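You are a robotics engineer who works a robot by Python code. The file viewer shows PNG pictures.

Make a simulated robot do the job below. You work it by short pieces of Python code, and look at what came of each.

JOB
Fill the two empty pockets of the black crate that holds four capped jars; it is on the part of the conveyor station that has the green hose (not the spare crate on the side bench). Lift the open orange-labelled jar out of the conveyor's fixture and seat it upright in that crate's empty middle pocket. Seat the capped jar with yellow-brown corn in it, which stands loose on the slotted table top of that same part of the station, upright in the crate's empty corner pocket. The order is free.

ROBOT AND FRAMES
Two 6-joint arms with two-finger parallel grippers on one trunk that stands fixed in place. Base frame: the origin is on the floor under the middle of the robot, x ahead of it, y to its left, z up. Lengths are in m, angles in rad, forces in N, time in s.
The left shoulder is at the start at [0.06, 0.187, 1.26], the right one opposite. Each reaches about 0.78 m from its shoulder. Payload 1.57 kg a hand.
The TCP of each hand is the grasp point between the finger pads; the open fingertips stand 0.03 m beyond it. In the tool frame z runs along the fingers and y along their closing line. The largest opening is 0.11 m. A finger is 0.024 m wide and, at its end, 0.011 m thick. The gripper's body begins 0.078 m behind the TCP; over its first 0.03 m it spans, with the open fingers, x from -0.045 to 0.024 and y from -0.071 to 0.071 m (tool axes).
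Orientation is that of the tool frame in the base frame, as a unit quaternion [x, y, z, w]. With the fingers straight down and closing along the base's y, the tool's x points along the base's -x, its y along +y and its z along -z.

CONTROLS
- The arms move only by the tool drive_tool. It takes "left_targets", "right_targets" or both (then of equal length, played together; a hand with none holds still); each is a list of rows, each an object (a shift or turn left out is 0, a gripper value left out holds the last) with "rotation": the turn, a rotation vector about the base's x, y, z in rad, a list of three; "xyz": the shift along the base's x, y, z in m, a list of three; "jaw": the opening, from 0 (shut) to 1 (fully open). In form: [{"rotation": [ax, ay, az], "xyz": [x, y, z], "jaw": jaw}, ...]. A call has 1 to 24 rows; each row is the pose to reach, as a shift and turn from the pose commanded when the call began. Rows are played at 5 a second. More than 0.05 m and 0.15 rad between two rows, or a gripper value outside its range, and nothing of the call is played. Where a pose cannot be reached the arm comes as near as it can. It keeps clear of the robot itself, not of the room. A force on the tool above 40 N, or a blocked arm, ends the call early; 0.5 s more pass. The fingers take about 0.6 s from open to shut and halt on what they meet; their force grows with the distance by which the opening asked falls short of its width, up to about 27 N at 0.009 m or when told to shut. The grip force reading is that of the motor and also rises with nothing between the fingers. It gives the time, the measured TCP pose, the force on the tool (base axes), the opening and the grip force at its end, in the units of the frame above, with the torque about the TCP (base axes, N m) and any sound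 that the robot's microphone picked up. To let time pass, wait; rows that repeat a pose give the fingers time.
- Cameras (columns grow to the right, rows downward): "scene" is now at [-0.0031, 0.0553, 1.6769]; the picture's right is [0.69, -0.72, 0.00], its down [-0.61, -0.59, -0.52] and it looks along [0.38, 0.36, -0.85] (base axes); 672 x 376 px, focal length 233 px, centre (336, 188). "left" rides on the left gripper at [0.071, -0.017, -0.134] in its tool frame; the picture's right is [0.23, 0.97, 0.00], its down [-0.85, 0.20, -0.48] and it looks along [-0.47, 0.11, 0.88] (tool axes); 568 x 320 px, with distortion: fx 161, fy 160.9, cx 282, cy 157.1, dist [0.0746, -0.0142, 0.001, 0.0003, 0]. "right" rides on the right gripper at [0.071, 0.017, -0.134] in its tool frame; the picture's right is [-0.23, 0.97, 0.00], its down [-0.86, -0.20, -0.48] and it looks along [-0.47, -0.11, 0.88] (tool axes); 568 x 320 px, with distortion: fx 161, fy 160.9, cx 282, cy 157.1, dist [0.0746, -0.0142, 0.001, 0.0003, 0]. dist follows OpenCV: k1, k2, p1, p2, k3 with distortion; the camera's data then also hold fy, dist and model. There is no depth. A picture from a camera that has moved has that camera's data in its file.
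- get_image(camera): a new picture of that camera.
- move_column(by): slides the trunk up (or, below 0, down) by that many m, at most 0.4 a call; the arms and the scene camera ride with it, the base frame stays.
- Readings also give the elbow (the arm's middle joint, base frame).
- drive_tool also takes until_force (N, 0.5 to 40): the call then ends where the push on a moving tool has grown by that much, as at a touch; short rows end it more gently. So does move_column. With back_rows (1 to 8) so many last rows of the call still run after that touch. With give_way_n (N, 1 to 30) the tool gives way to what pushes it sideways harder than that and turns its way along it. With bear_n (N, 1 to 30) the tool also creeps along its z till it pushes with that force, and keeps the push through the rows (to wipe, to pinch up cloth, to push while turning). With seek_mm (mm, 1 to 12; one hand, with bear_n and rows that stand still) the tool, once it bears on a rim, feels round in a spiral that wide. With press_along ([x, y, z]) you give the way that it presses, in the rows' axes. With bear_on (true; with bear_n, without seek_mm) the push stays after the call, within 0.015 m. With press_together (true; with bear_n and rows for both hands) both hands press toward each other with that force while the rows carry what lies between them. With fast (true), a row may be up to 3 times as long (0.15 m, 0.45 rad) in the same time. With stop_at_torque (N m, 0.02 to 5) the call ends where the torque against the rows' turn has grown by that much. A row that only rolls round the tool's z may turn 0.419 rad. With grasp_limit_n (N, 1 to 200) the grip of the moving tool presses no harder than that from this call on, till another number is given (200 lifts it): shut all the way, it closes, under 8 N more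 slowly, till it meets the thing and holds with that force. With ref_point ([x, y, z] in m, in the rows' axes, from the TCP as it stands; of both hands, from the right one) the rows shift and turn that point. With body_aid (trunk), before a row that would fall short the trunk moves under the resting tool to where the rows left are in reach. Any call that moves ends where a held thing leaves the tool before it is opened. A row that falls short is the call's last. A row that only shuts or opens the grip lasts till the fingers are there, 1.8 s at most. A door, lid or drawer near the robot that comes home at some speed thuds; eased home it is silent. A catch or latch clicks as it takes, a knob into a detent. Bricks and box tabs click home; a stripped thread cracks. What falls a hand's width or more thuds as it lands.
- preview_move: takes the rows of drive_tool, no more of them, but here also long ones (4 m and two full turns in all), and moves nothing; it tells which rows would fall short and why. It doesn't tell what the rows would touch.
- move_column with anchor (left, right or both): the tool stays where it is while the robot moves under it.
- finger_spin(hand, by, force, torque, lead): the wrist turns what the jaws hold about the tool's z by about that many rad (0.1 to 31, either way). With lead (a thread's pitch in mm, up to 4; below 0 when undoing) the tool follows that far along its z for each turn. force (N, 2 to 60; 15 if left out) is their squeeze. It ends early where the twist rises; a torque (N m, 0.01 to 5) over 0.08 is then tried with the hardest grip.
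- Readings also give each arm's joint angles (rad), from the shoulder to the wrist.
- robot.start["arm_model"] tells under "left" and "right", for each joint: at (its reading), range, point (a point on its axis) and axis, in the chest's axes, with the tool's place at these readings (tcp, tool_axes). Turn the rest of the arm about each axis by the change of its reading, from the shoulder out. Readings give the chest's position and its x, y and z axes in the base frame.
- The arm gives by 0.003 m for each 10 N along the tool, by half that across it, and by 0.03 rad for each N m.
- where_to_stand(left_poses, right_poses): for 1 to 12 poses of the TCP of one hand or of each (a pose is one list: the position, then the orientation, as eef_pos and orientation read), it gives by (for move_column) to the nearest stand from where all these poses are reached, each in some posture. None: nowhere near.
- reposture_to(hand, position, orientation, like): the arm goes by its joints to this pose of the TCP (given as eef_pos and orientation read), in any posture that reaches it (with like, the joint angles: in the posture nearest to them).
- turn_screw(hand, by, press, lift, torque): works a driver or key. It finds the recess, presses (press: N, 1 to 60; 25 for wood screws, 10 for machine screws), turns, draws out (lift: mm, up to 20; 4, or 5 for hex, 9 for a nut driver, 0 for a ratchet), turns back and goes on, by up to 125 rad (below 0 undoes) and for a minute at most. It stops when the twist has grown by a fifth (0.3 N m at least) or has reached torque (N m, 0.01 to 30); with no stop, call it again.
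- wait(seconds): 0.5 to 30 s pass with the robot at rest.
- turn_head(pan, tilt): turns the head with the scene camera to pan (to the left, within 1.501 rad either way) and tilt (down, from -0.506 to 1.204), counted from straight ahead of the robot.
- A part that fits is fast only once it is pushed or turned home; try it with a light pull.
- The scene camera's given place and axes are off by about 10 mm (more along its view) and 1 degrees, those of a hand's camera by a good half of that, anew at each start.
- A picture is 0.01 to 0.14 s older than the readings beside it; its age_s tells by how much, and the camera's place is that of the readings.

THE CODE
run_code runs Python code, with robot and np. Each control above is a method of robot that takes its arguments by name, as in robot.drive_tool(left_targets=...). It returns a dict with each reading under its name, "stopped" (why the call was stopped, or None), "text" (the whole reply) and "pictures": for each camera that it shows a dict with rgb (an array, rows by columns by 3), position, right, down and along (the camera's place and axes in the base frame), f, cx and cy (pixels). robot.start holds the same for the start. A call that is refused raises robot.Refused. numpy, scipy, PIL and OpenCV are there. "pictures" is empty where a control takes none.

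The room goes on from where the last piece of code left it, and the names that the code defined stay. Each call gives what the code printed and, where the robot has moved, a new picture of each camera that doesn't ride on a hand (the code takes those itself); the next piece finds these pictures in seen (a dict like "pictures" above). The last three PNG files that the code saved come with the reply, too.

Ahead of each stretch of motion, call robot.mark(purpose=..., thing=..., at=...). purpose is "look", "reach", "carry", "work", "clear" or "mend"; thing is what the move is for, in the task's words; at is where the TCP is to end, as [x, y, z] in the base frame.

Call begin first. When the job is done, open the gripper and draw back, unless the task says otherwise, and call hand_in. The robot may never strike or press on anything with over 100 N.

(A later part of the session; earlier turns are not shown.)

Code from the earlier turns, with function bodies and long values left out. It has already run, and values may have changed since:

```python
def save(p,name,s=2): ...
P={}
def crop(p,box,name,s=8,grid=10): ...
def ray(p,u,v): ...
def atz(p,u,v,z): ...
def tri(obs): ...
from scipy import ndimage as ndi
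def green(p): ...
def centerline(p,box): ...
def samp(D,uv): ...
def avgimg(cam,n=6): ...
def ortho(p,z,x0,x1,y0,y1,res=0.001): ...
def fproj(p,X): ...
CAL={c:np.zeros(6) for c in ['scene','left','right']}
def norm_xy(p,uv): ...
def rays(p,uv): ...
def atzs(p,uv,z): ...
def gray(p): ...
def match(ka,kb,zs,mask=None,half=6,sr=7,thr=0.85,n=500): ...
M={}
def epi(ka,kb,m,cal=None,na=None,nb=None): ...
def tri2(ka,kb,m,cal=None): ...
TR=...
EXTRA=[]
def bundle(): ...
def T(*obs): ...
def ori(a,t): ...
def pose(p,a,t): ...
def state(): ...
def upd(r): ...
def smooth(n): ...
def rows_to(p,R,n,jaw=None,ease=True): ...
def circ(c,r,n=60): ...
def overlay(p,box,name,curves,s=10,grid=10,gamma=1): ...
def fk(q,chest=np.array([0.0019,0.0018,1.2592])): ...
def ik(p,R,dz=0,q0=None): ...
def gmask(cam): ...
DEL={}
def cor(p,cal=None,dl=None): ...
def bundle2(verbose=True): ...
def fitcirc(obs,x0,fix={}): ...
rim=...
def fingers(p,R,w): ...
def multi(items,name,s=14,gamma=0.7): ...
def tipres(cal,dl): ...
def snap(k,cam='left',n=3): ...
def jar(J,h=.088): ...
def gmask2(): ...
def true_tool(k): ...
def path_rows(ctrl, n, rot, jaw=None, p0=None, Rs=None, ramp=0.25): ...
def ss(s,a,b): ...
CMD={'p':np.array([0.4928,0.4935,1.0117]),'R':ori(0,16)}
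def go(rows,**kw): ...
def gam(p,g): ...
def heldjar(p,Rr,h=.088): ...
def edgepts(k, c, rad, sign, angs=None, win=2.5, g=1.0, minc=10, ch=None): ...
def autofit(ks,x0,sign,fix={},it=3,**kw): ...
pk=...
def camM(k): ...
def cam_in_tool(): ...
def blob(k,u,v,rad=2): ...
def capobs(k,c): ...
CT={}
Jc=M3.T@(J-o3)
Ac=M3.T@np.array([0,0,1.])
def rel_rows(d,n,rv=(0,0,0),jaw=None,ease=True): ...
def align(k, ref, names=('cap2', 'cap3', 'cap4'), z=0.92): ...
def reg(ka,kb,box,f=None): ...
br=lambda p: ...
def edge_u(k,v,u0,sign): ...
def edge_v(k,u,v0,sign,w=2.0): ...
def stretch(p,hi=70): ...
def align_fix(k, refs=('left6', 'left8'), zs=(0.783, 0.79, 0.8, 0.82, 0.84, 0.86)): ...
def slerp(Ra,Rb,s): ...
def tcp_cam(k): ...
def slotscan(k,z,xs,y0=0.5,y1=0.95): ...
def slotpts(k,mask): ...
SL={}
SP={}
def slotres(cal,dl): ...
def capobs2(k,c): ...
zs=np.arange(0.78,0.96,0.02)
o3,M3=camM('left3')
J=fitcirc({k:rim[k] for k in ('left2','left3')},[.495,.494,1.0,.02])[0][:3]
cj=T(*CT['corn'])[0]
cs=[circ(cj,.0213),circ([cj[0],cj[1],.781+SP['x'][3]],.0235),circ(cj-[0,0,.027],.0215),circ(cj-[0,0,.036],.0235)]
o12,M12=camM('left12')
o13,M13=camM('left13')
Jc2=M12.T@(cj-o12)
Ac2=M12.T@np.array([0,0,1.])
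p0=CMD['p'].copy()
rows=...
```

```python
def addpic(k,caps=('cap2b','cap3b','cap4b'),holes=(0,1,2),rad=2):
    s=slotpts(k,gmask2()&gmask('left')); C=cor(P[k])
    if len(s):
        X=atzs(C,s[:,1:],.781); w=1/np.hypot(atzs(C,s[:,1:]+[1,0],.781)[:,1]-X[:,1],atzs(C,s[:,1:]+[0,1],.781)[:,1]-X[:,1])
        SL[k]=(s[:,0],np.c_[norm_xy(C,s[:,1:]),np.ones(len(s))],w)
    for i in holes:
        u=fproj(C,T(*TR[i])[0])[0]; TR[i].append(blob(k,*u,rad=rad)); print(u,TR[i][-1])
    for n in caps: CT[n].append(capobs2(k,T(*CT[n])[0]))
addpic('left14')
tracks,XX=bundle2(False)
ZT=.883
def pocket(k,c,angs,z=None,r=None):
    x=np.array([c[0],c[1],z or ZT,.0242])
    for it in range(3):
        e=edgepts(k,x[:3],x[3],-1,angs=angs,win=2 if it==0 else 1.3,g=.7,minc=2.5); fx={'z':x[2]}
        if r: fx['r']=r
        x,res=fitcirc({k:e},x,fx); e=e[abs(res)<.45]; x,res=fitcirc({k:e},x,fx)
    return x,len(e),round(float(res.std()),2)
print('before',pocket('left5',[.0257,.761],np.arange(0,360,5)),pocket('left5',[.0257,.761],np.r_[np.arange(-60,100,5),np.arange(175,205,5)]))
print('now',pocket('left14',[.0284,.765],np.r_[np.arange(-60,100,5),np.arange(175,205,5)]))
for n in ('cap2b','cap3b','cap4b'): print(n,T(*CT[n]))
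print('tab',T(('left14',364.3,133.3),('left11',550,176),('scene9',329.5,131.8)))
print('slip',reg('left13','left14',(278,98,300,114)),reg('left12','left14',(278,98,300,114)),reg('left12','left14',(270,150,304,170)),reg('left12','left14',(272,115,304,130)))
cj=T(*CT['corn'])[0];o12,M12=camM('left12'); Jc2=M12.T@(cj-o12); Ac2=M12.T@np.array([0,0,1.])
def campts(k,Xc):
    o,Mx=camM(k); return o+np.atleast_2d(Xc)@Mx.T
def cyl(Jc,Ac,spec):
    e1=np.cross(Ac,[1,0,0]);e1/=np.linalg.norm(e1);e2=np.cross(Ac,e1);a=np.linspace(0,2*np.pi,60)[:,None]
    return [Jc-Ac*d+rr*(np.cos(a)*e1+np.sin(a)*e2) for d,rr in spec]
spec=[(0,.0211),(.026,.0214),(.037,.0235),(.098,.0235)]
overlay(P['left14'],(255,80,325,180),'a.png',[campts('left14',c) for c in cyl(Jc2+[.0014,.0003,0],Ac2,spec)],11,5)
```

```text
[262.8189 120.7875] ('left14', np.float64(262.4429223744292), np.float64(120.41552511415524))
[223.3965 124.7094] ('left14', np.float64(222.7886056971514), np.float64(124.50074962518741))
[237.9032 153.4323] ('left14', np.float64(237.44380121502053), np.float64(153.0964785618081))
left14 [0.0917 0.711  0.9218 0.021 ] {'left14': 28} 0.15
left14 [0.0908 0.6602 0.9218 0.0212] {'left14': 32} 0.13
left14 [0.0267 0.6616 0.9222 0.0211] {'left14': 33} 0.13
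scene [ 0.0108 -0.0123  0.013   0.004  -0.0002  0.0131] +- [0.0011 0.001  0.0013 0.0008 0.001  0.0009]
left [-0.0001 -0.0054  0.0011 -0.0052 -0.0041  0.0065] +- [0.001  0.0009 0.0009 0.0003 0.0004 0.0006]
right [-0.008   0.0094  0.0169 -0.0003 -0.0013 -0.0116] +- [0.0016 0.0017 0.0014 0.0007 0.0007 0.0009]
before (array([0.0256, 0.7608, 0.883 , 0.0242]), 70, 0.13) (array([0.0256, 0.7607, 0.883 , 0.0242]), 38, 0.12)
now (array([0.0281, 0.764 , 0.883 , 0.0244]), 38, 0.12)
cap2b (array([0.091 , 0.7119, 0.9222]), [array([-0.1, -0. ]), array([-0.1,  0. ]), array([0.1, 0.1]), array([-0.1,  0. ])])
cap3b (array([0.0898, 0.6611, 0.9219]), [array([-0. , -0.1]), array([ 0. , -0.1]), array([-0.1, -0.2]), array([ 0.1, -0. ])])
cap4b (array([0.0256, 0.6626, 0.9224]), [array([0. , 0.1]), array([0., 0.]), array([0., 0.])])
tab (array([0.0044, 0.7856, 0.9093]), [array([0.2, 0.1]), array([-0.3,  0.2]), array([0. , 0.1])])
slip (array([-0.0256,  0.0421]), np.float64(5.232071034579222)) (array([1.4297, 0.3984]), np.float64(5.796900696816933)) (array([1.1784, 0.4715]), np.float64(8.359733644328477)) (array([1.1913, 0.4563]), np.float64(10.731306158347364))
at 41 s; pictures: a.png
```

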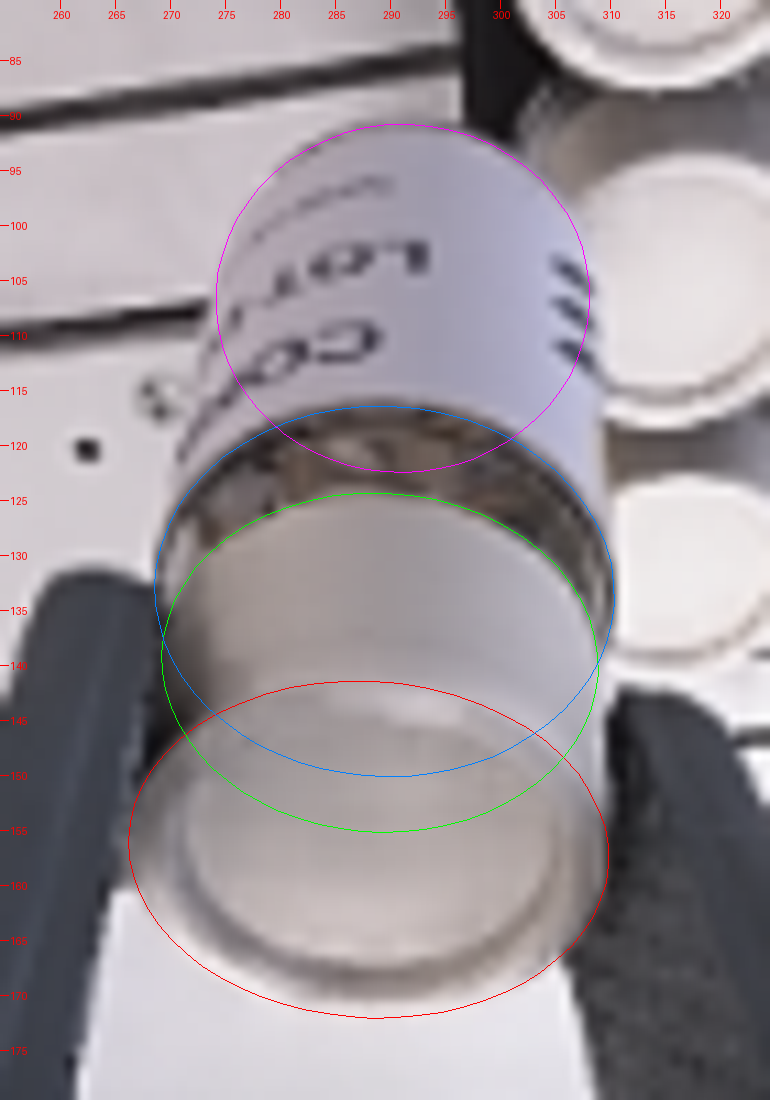

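```python
Jc2h=Jc2+[.0012,.0004,0]; Ac2h=Ac2-[.004,0,0]; Ac2h/=np.linalg.norm(Ac2h)
ot,Mt=cam_in_tool(); Jt2=ot+Mt@Jc2h; Jax2=Mt@Ac2h
Rp=ori(100,17); print(Jt2,Rp.apply(Jt2),Rp.apply(Jax2))
tp,tR=tcp_cam('left14'); print('cam tcp - cmd',tp-CMD['p'],(tR*CMD['R'].inv()).as_rotvec())
PK=np.array([.0281,.764,ZT])
tgt=np.array([PK[0],PK[1],1.035])-Rp.apply(Jt2)+[.001,0,0]; print(tgt,ik(tgt,Rp,-.1))
Ra_=CMD['R']
rows=path_rows([[.05,.74,1.065],tgt],8,lambda s:slerp(Ra_,Rp,s),p0=CMD['p'],Rs=Ra_,ramp=.45)
r=go(rows)
snap('left15',n=14);snap('scene11','scene',6)
save(P['left15'],'a.png');crop(gam(P['left15'],.5),(205,10,335,180),'b.png',7,5);crop(P['scene11'],(290,80,410,230),'c.png',6)
```

```text
[-0.0027 -0.0001  0.0106] [-0.0009  0.0056 -0.0094] [0.0036 0.0038 1.    ]
cam tcp - cmd [-0.0007 -0.0008 -0.0011] [ 0.0079 -0.0059 -0.0028]
[0.03   0.7584 1.0444] (array([ 1.607 ,  0.9307,  0.    ,  0.8775, -0.0466,  1.0399,  0.156 ]), np.float64(0.0), np.float64(0.515))
len 0.123 max step [0.023 0.103]
{'stopped': None, 't': 42.7, 'left_eef_pos': [0.0299, 0.7576, 1.0429], 'left_orientation': [0.758, -0.635, -0.115, -0.097], 'left_force': [0.5, 0.5, -2.2], 'left_ft_torque': [0.02, -0.01, 0.0], 'left_width': 0.0426, 'left_grasp_force': 23.6, 'left_joint angles': [1.607, 0.901, 0.0, 0.937, -0.045, 1.004, 0.159], 'left_elbow': [0.0504, 0.4349, 1.3118], "left joints allow a turn about the tool's z of": [3.142, -2.793], 'chest position': [0.0003, 0.0028, 1.1599]}
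meas-cmd [-0.0001 -0.0008 -0.0015] [ 0.0054 -0.0001  0.0015]
at 43 s; pictures: scene, a.png, b.png, c.png
```

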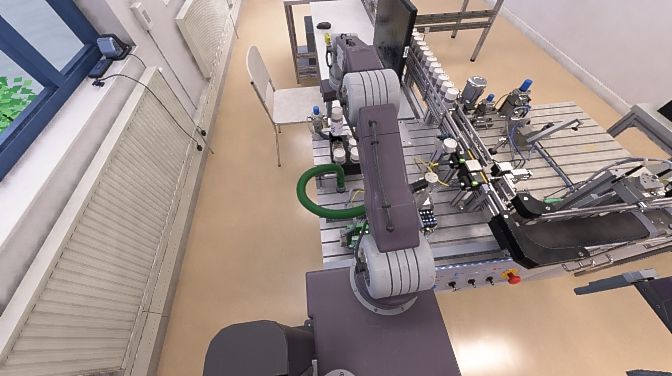

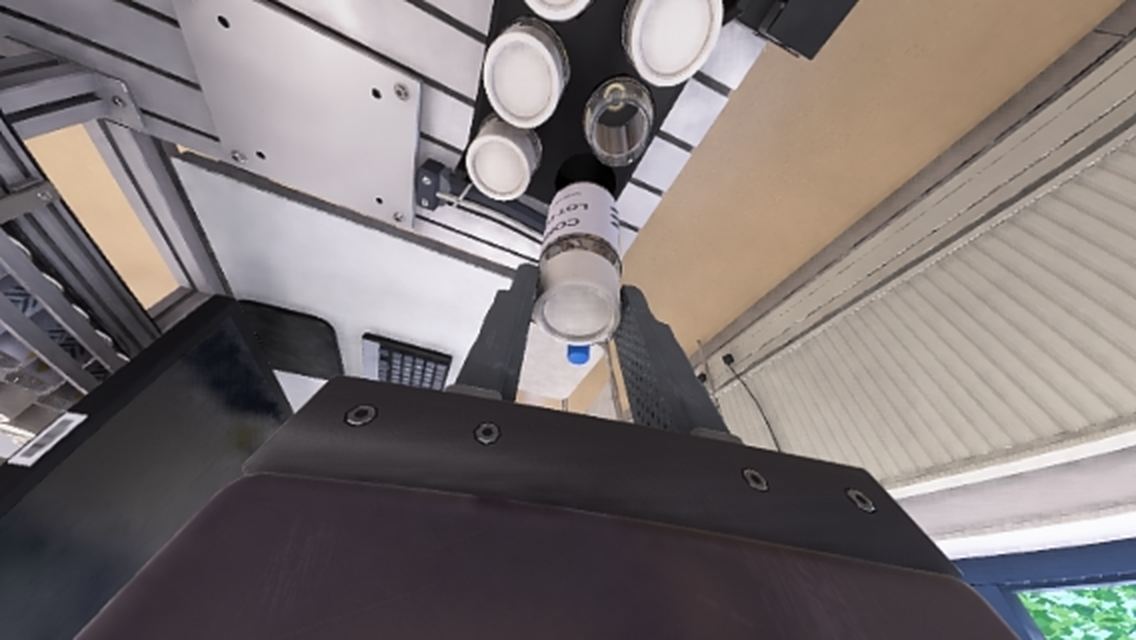

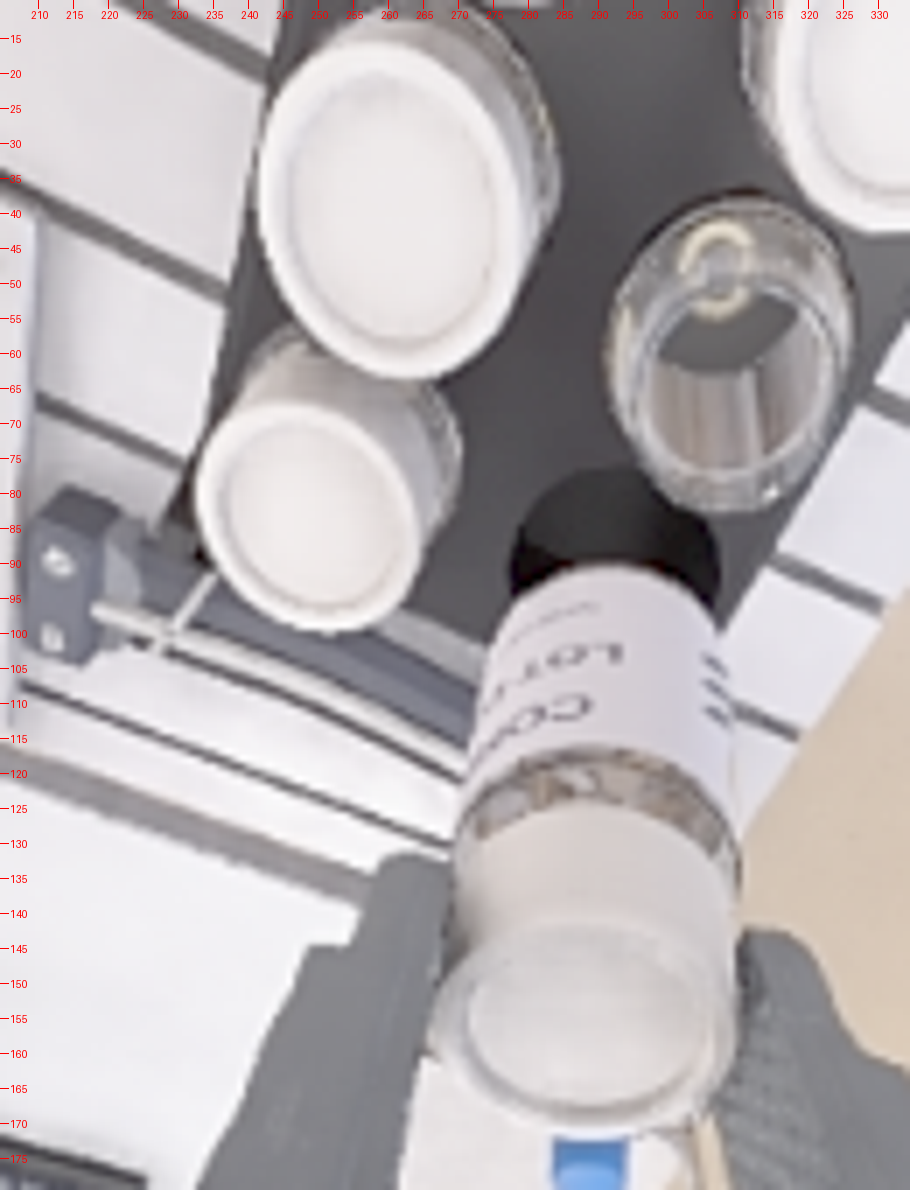

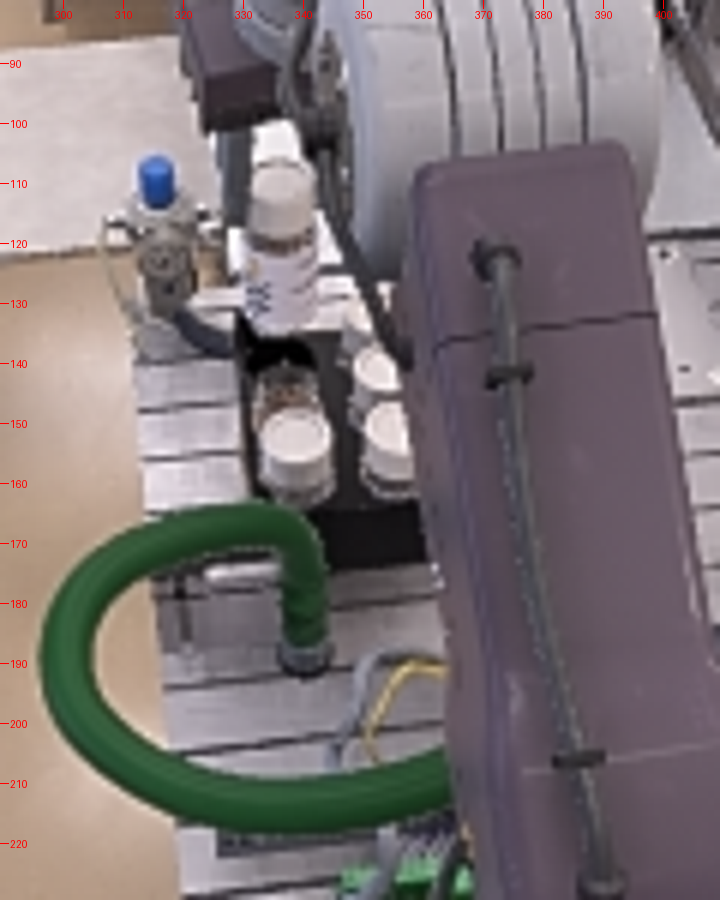

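```python
CT['cap1b']=[capobs2(k,np.array([.0925,.7632,.922])) for k in ['left15','left14','left11','scene9']]; TR.append(CT['cap1b'])
addpic('left15',caps=('cap2b','cap4b'),rad=3)
tracks,XX=bundle2(False); print(DEL['left15'])
for n in ('cap1b','cap2b','cap3b','cap4b'): print(n,T(*CT[n]))
a15=np.r_[np.arange(-85,15,5),np.arange(180,215,5)]; a14=np.r_[np.arange(-60,100,5),np.arange(175,205,5)]
for z in (.880,.883,.886): print(z,pocket('left14',PK,a14,z),pocket('left15',PK,a15,z),pocket('left15',PK,a15,z,.0243))
cj=T(*CT['corn'])[0];o12,M12=camM('left12'); Jc2=M12.T@(cj-o12); Ac2=M12.T@np.array([0,0,1.]);Jc2h=Jc2+[.0012,.0004,0]; Ac2h=Ac2-[.004,0,0]; Ac2h/=np.linalg.norm(Ac2h)
B=campts('left15',[Jc2h,Jc2h-.098*Ac2h]); print('top,bottom',B)
for h in (.096,.098,.1): print(h,autofit(['left15'],[B[1,0],B[1,1],B[0,2]-h,.0235],1,fix={'z':B[0,2]-h},angs=np.arange(200,360,5)))
print('slip',reg('left14','left15',(278,98,300,114)))
overlay(P['left15'],(260,65,325,135),'a.png',[circ(B[1],.0235),circ([B[1,0],B[1,1],ZT],.0243)],14,5,.5)
```

```text
left15 [0.0917 0.7618 0.922  0.0213] {'left15': 35} 0.14
left14 [0.0912 0.7637 0.922  0.021 ] {'left14': 32} 0.66
left11 [0.0921 0.7627 0.922  0.0212] {'left11': 26} 0.14
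scene9 [0.0918 0.7627 0.922  0.0217] {'scene9': 24} 0.17
[187.5244  47.2074] ('left15', np.float64(187.7450769781597), np.float64(46.427855352667386))
[111.568   11.4686] ('left15', np.float64(110.95766772749455), np.float64(10.076946457806791))
[129.7204  77.5763] ('left15', np.float64(129.8054458572415), np.float64(77.13851613942829))
left15 [0.0902 0.7106 0.9222 0.0213] {'left15': 34} 0.13
left15 [0.0246 0.6609 0.9224 0.0213] {'left15': 22} 0.11
scene [ 0.011  -0.0122  0.0127  0.004  -0.      0.0133] +- [0.0011 0.001  0.0012 0.0008 0.001  0.0009]
left [-0.0005 -0.0053  0.0009 -0.0054 -0.0042  0.0064] +- [0.001  0.0009 0.0009 0.0003 0.0004 0.0006]
right [-0.0083  0.0096  0.0168 -0.0004 -0.0013 -0.0115] +- [0.0016 0.0017 0.0014 0.0007 0.0007 0.0009]
[-0.0012 -0.0002 -0.0004 -0.0009  0.0001  0.0012]
cap1b (array([0.0919, 0.7632, 0.9219]), [array([0.3, 0.2]), array([-0.3, -0.2]), array([0.2, 0. ]), array([-0. , -0.1])])
cap2b (array([0.0909, 0.7118, 0.9223]), [array([-0.1, -0. ]), array([-0.1,  0. ]), array([0.1, 0. ]), array([-0.1,  0.1]), array([-0.1, -0.2])])
cap3b (array([0.0898, 0.6609, 0.9221]), [array([-0.1, -0.1]), array([ 0. , -0.1]), array([-0.1, -0.2]), array([0.1, 0. ])])
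cap4b (array([0.0255, 0.6624, 0.9225]), [array([-0. ,  0.1]), array([-0.,  0.]), array([0.1, 0. ]), array([-0.1, -0.1])])
0.88 (array([0.0273, 0.7658, 0.88  , 0.0246]), 38, 0.12) (array([0.0277, 0.7654, 0.88  , 0.0246]), 24, 0.13) (array([0.0278, 0.7649, 0.88  , 0.0243]), 24, 0.17)
0.883 (array([0.0281, 0.7638, 0.883 , 0.0244]), 38, 0.13) (array([0.0282, 0.7641, 0.883 , 0.0244]), 24, 0.13) (array([0.0282, 0.764 , 0.883 , 0.0243]), 24, 0.15)
0.886 (array([0.0289, 0.7618, 0.886 , 0.0241]), 38, 0.12) (array([0.0287, 0.7629, 0.886 , 0.0241]), 24, 0.14) (array([0.0286, 0.7633, 0.886 , 0.0243]), 25, 0.17)
top,bottom [[0.0289 0.7628 1.0342]
 [0.0288 0.7628 0.9362]]
0.096 (array([0.0297, 0.7609, 0.9382, 0.0228]), {'left15': 28}, 0.2)
0.098 (array([0.0293, 0.7618, 0.9362, 0.0229]), {'left15': 28}, 0.2)
0.1 (array([0.0284, 0.7637, 0.9342, 0.024 ]), {'left15': 25}, 0.13)
slip (array([-0.0016, -0.0185]), np.float64(2.505441818551337))
at 43 s; pictures: a.png
```

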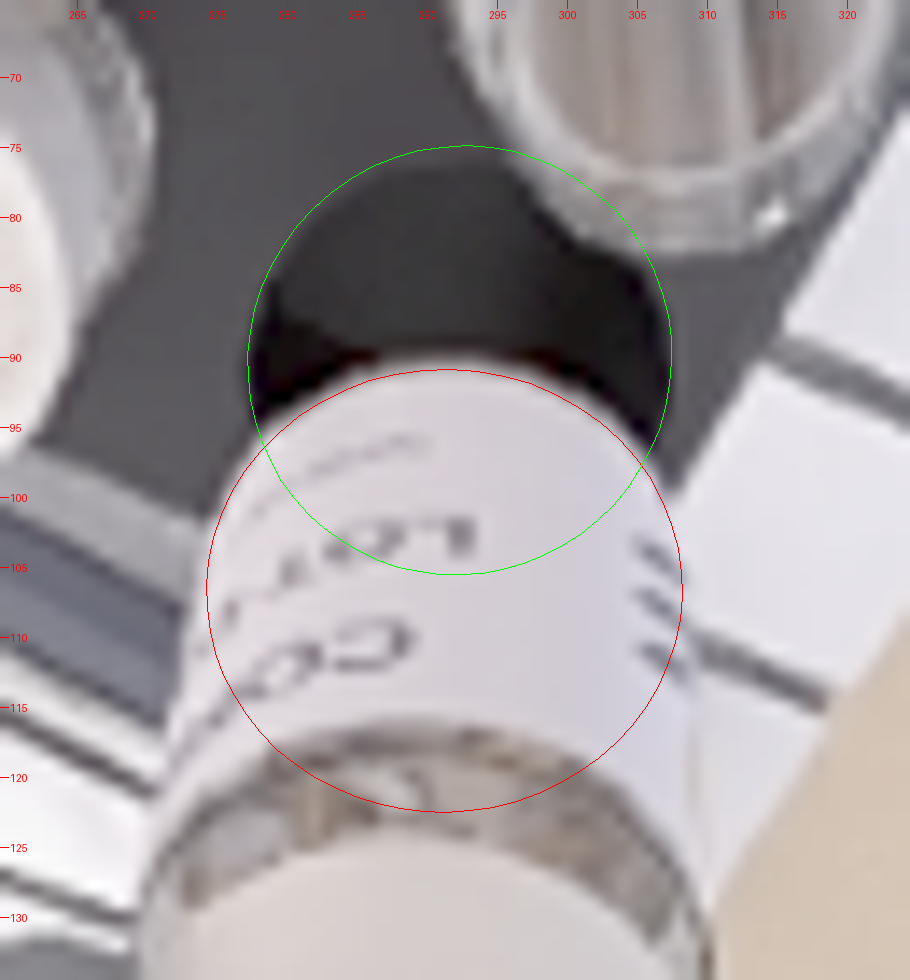

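```python
r=go(rel_rows([-0.0007,0.0012,-0.047],4))
snap('left16',n=14)
addpic('left16',caps=('cap1b','cap2b','cap4b'),holes=(0,2),rad=3)
tracks,XX=bundle2(False); print(DEL['left16'])
B=campts('left16',[Jc2h,Jc2h-.098*Ac2h]); print('top,bottom',B)
pc=pocket('left15',PK,a15)[0]; print(pc,pocket('left14',PK,a14)[0])
print('slip',reg('left15','left16',(278,100,296,114)))
overlay(P['left16'],(260,70,325,135),'a.png',[circ(B[1],.0235),circ(pc[:3],.0243)],14,5,.5)
crop(gam(P['left16'],.5),(260,70,325,135),'b.png',14,5)
```

```text
{'stopped': None, 't': 43.8, 'left_eef_pos': [0.0296, 0.7575, 0.9976], 'left_orientation': [0.757, -0.636, -0.115, -0.097], 'left_force': [0.0, 0.0, -2.0], 'left_ft_torque': [0.01, 0.01, 0.01], 'left_width': 0.0426, 'left_grasp_force': 24.0, 'left_joint angles': [1.609, 0.951, 0.0, 1.025, -0.051, 0.866, 0.162], 'left_elbow': [0.0486, 0.4379, 1.2983], "left joints allow a turn about the tool's z of": [3.142, -2.793], 'chest position': [0.0003, 0.0028, 1.1599]}
meas-cmd [ 0.0003 -0.0021  0.0002] [ 0.0053  0.0003 -0.0013]
[173.7443  52.1142] ('left16', np.float64(173.89572781864356), np.float64(53.07057532388616))
[110.8785  84.8561] ('left16', np.float64(111.67928039702234), np.float64(85.83312655086849))
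left16 [0.0925 0.7637 0.9219 0.0212] {'left16': 27} 0.12
left16 [0.0911 0.7124 0.9223 0.0212] {'left16': 34} 0.15
left16 [0.026  0.663  0.9225 0.0211] {'left16': 25} 0.13
scene [ 0.011  -0.0122  0.0128  0.0039 -0.      0.0132] +- [0.0011 0.001  0.0012 0.0008 0.001  0.0009]
left [-0.0005 -0.0054  0.0011 -0.0053 -0.0042  0.0065] +- [0.001  0.0009 0.0008 0.0003 0.0004 0.0006]
right [-0.0083  0.0096  0.0168 -0.0004 -0.0014 -0.0115] +- [0.0016 0.0017 0.0014 0.0007 0.0007 0.0009]
[ 0.0006 -0.0018  0.0021  0.0005 -0.0001 -0.0003]
top,bottom [[0.0282 0.7631 0.9867]
 [0.0281 0.7631 0.8887]]
[0.0283 0.7642 0.883  0.0244] [0.0281 0.7638 0.883  0.0244]
slip (array([0.0186, 0.0263]), np.float64(5.343921887091896))
at 44 s; pictures: scene, a.png, b.png
```

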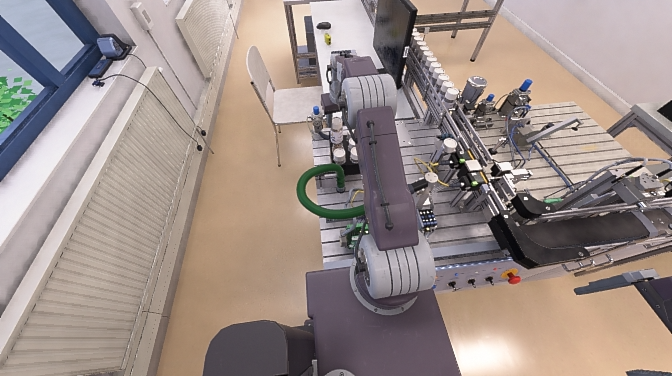

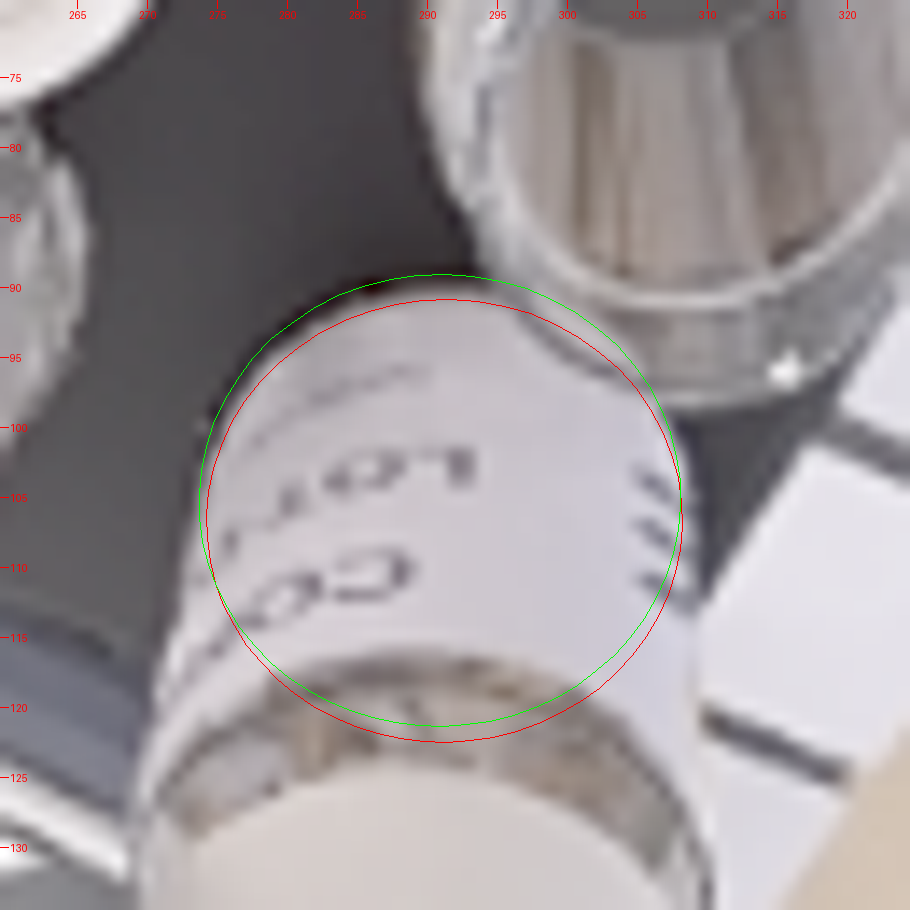

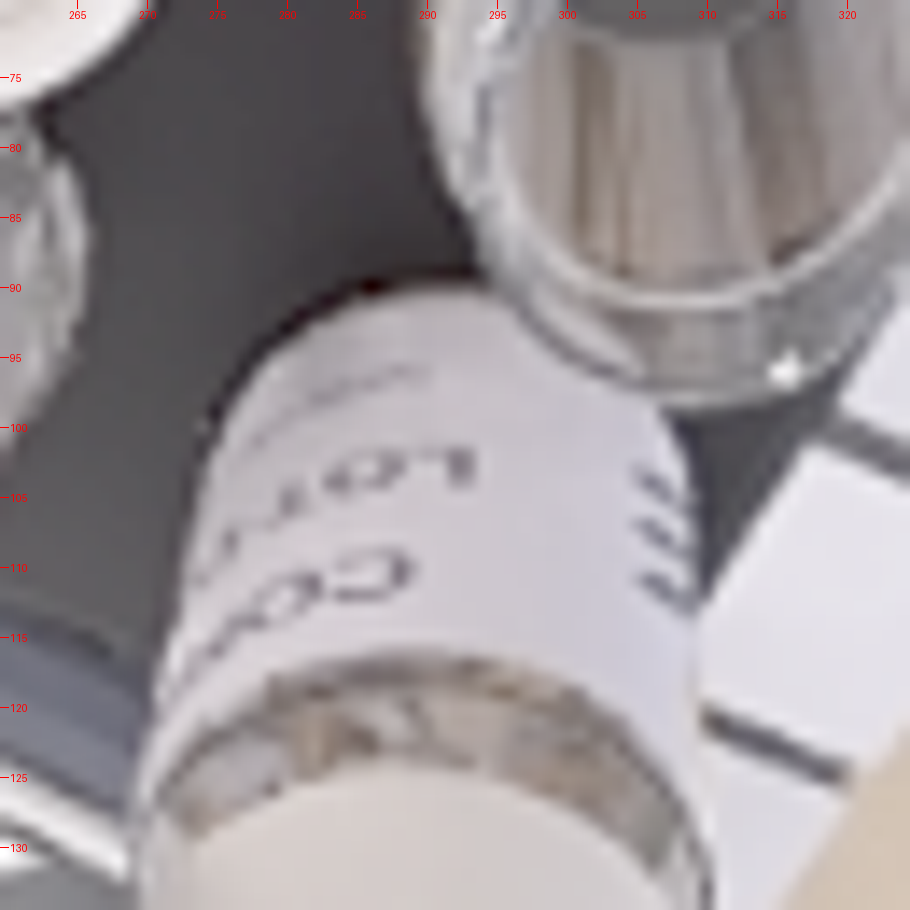

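```python
rows=[{'xyz':[0.0,0.0005,-z]} for z in np.r_[0.003,0.006,0.009,np.linspace(0.013,0.072,13)]]
r=go(rows,until_force=6)
snap('left17',n=10)
save(P['left17'],'a.png');crop(gam(P['left17'],.6),(215,60,350,190),'b.png',8,5)
print(campts('left17',[Jc2h,Jc2h-.098*Ac2h]))
```

```text
{'stopped': "stopped in row 16 (left hand): the force on the tool changed by as much as was asked; the commanded pose now lies on the row's line, as far along as the tool got", 't': 47.5, 'left_eef_pos': [0.0285, 0.759, 0.9314], 'left_orientation': [0.757, -0.636, -0.115, -0.097], 'left_force': [-1.2, 0.0, -0.9], 'left_ft_torque': [0.02, 0.02, 0.0], 'left_width': 0.0426, 'left_grasp_force': 24.2, 'left_joint angles': [1.609, 1.068, 0.0, 1.054, -0.058, 0.721, 0.173], 'left_elbow': [0.0479, 0.454, 1.2702], "left joints allow a turn about the tool's z of": [3.142, -2.793], 'chest position': [0.0003, 0.003, 1.1599]}
meas-cmd [0. 0. 0.] [0. 0. 0.]
[[0.0282 0.7652 0.921 ]
 [0.028  0.7654 0.823 ]]
at 48 s; pictures: scene, a.png, b.png
```

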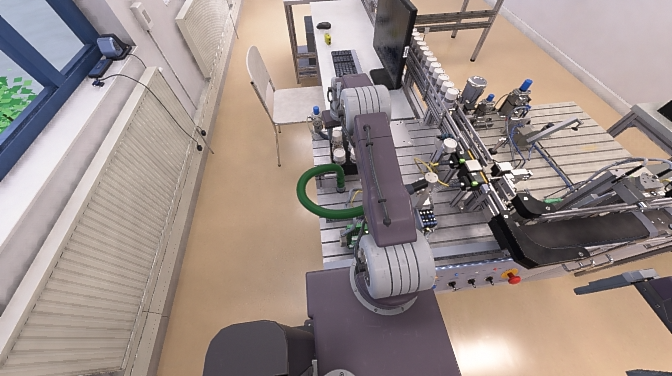

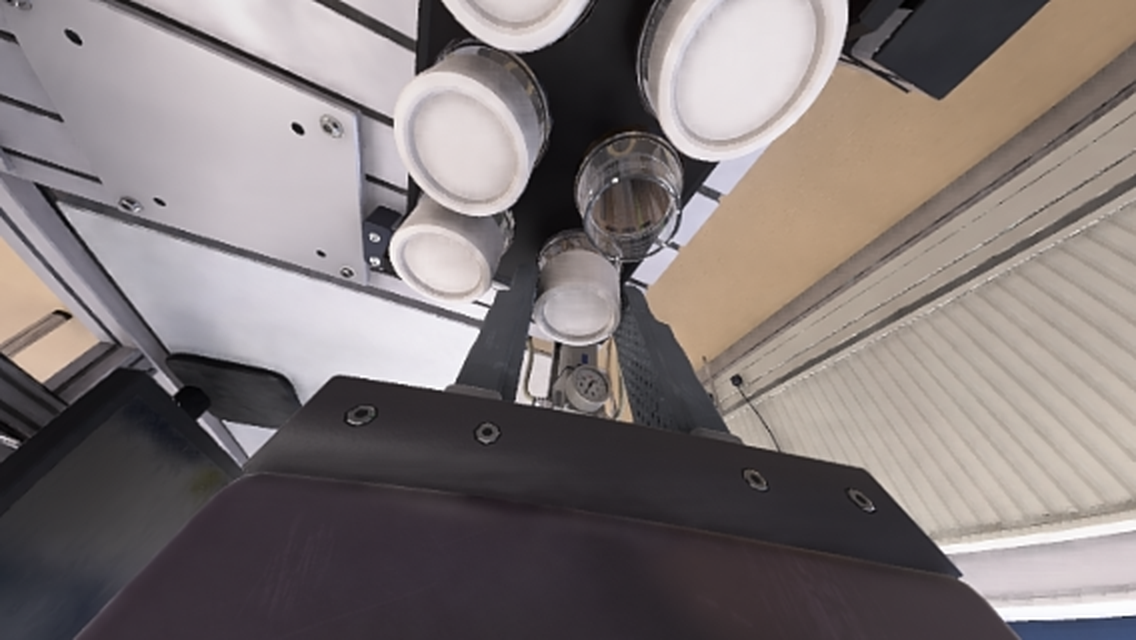

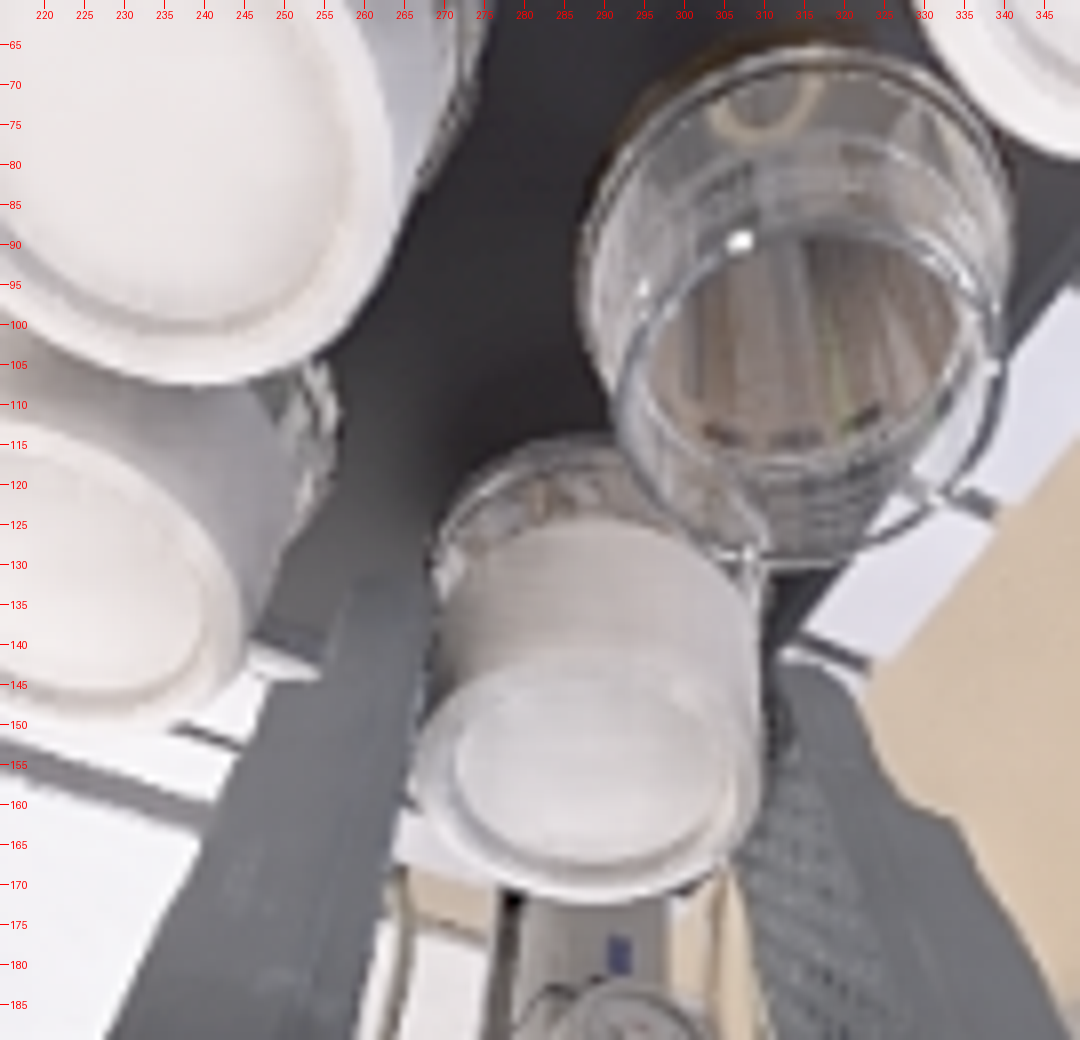

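```python
robot.mark(purpose='clear',thing='capped jar with corn',at=[0.05,0.715,1.07])
r=go([{'jaw':0.475}])
p0=CMD['p'].copy();Ra_=CMD['R']
rows=path_rows([p0+[0,0,.03],p0+[0,0,.085],[.05,.715,1.07]],9,lambda s:Ra_,jaw=lambda s:.475+.525*ss(s,.5,1),p0=p0,Rs=Ra_,ramp=.45)
r=go(rows)
snap('left18',n=8);snap('scene12','scene',6)
for n,c in [('corn',(.028,.7645)),('cap1',(.092,.763)),('cap2',(.091,.712)),('cap3',(.09,.661)),('cap4',(.0255,.6625))]:
    print(n,autofit(['left18'],[*c,.922,.0213],1,fix={'z':.922},minc=4))
save(P['left18'],'a.png');crop(gam(P['left18'],.7),(215,10,335,140),'b.png',8,0);save(P['scene12'],'c.png')
```

```text
{'stopped': None, 't': 48.1, 'left_eef_pos': [0.0284, 0.759, 0.9316], 'left_orientation': [0.757, -0.636, -0.115, -0.097], 'left_force': [0.8, -0.4, 0.6], 'left_mean force': [-0.06, -0.4, -0.17], 'left_ft_torque': [-0.05, 0.01, -0.02], 'left_width': 0.0526, 'left_grasp_force': 0.2, 'left_joint angles': [1.609, 1.07, 0.0, 1.049, -0.058, 0.723, 0.173], 'left_elbow': [0.0479, 0.454, 1.2702], "left joints allow a turn about the tool's z of": [3.142, -2.793], 'chest position': [0.0003, 0.0025, 1.1599]}
meas-cmd [-0.0001  0.      0.0002] [ 0.  0. -0.]
len 0.154 max step [0.025 0.   ]
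{'stopped': None, 't': 50.4, 'left_eef_pos': [0.0515, 0.7147, 1.069], 'left_orientation': [0.756, -0.637, -0.115, -0.096], 'left_force': [0.6, -0.1, -1.4], 'left_ft_torque': [0.01, -0.04, 0.03], 'left_width': 0.108, 'left_grasp_force': 0.1, 'left_joint angles': [1.562, 0.686, 0.0, 1.241, -0.068, 0.92, 0.215], 'left_elbow': [0.0625, 0.3958, 1.3587], "left joints allow a turn about the tool's z of": [3.142, -2.793], 'chest position': [0.0004, 0.0023, 1.1599]}
meas-cmd [ 0.0015 -0.0003 -0.001 ] [-0.0016  0.0017 -0.0026]
corn (array([0.0268, 0.7649, 0.922 , 0.0214]), {'left18': 30}, 0.14)
cap1 (array([0.0913, 0.7635, 0.922 , 0.0213]), {'left18': 30}, 0.15)
cap2 (array([0.0901, 0.7125, 0.922 , 0.0213]), {'left18': 33}, 0.15)
cap3 (array([0.089 , 0.6614, 0.922 , 0.0214]), {'left18': 32}, 0.14)
cap4 (array([0.0246, 0.6627, 0.922 , 0.0213]), {'left18': 33}, 0.13)
at 50 s; pictures: scene, a.png, b.png, c.png
```

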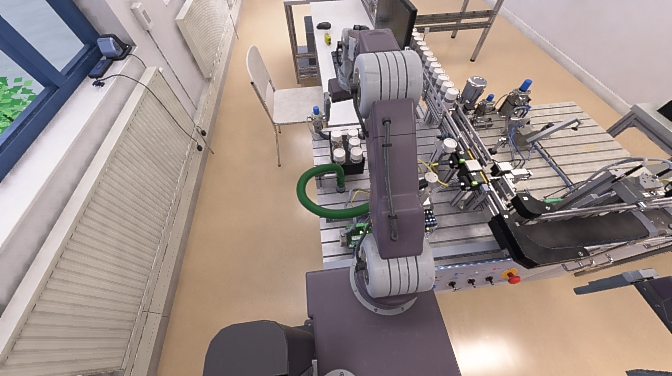

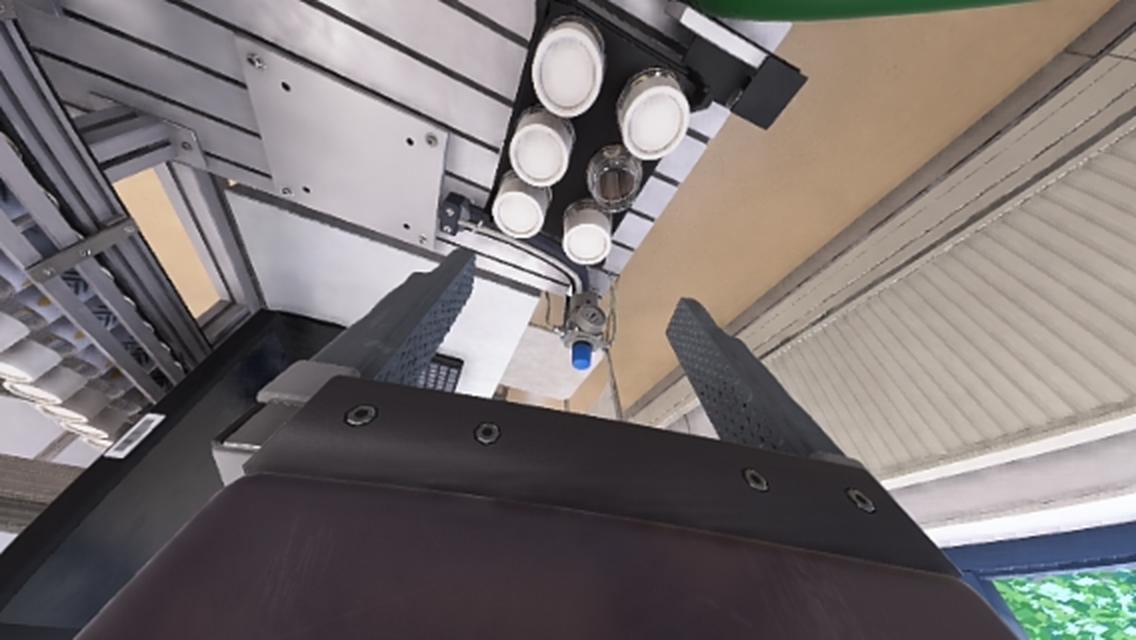

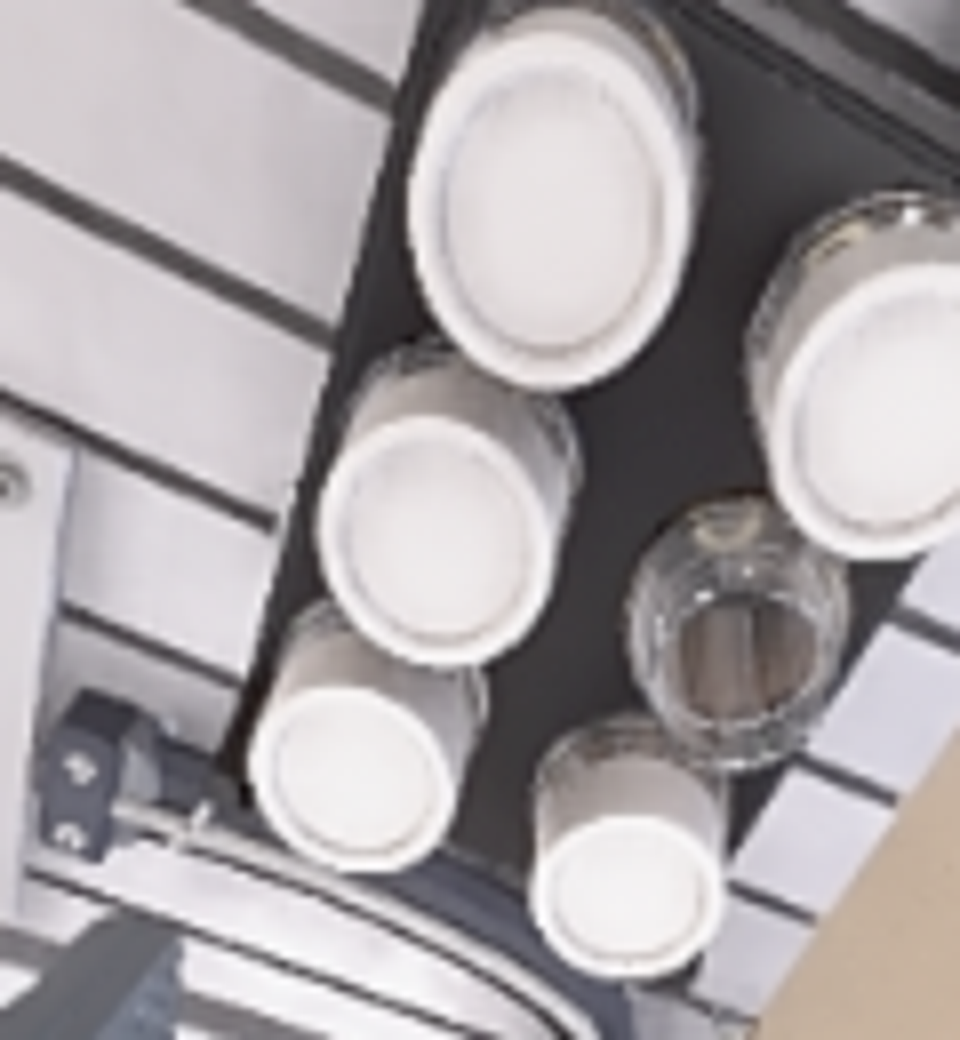

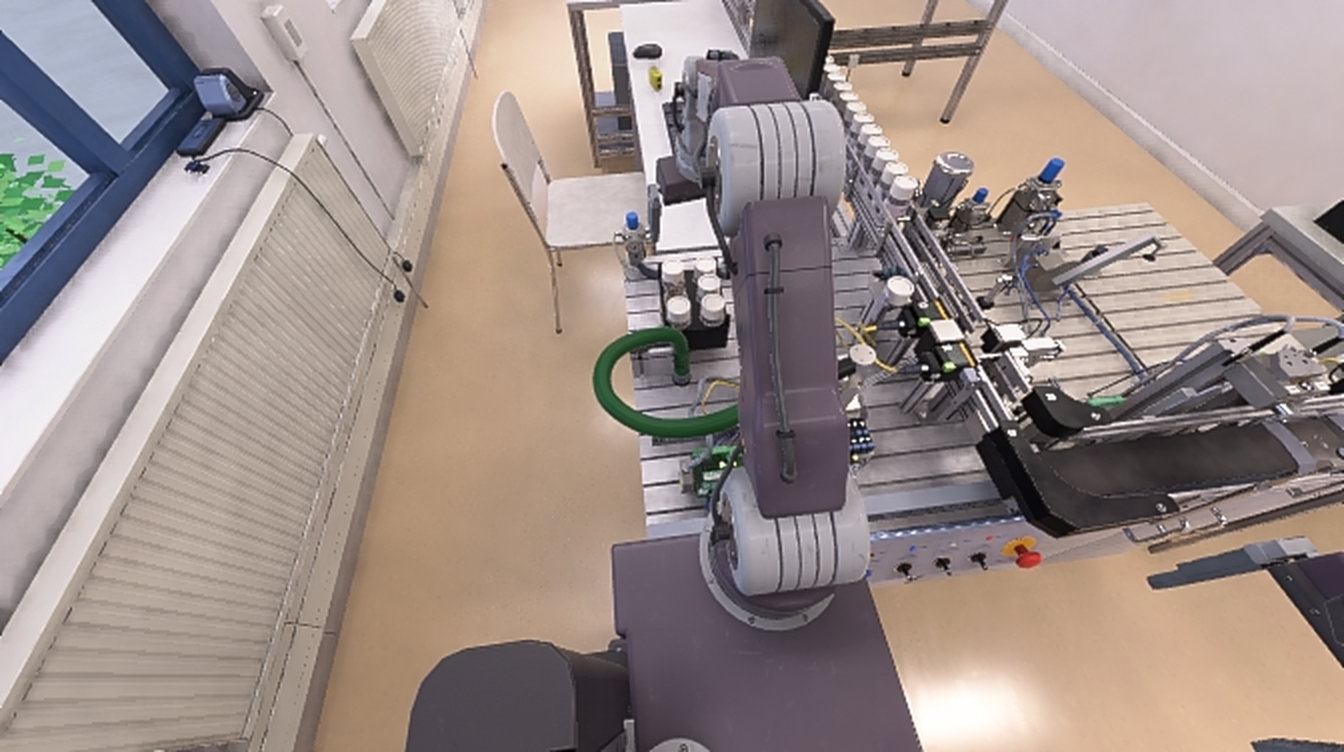

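Request:
hand_in()

```text
Handed in.
```

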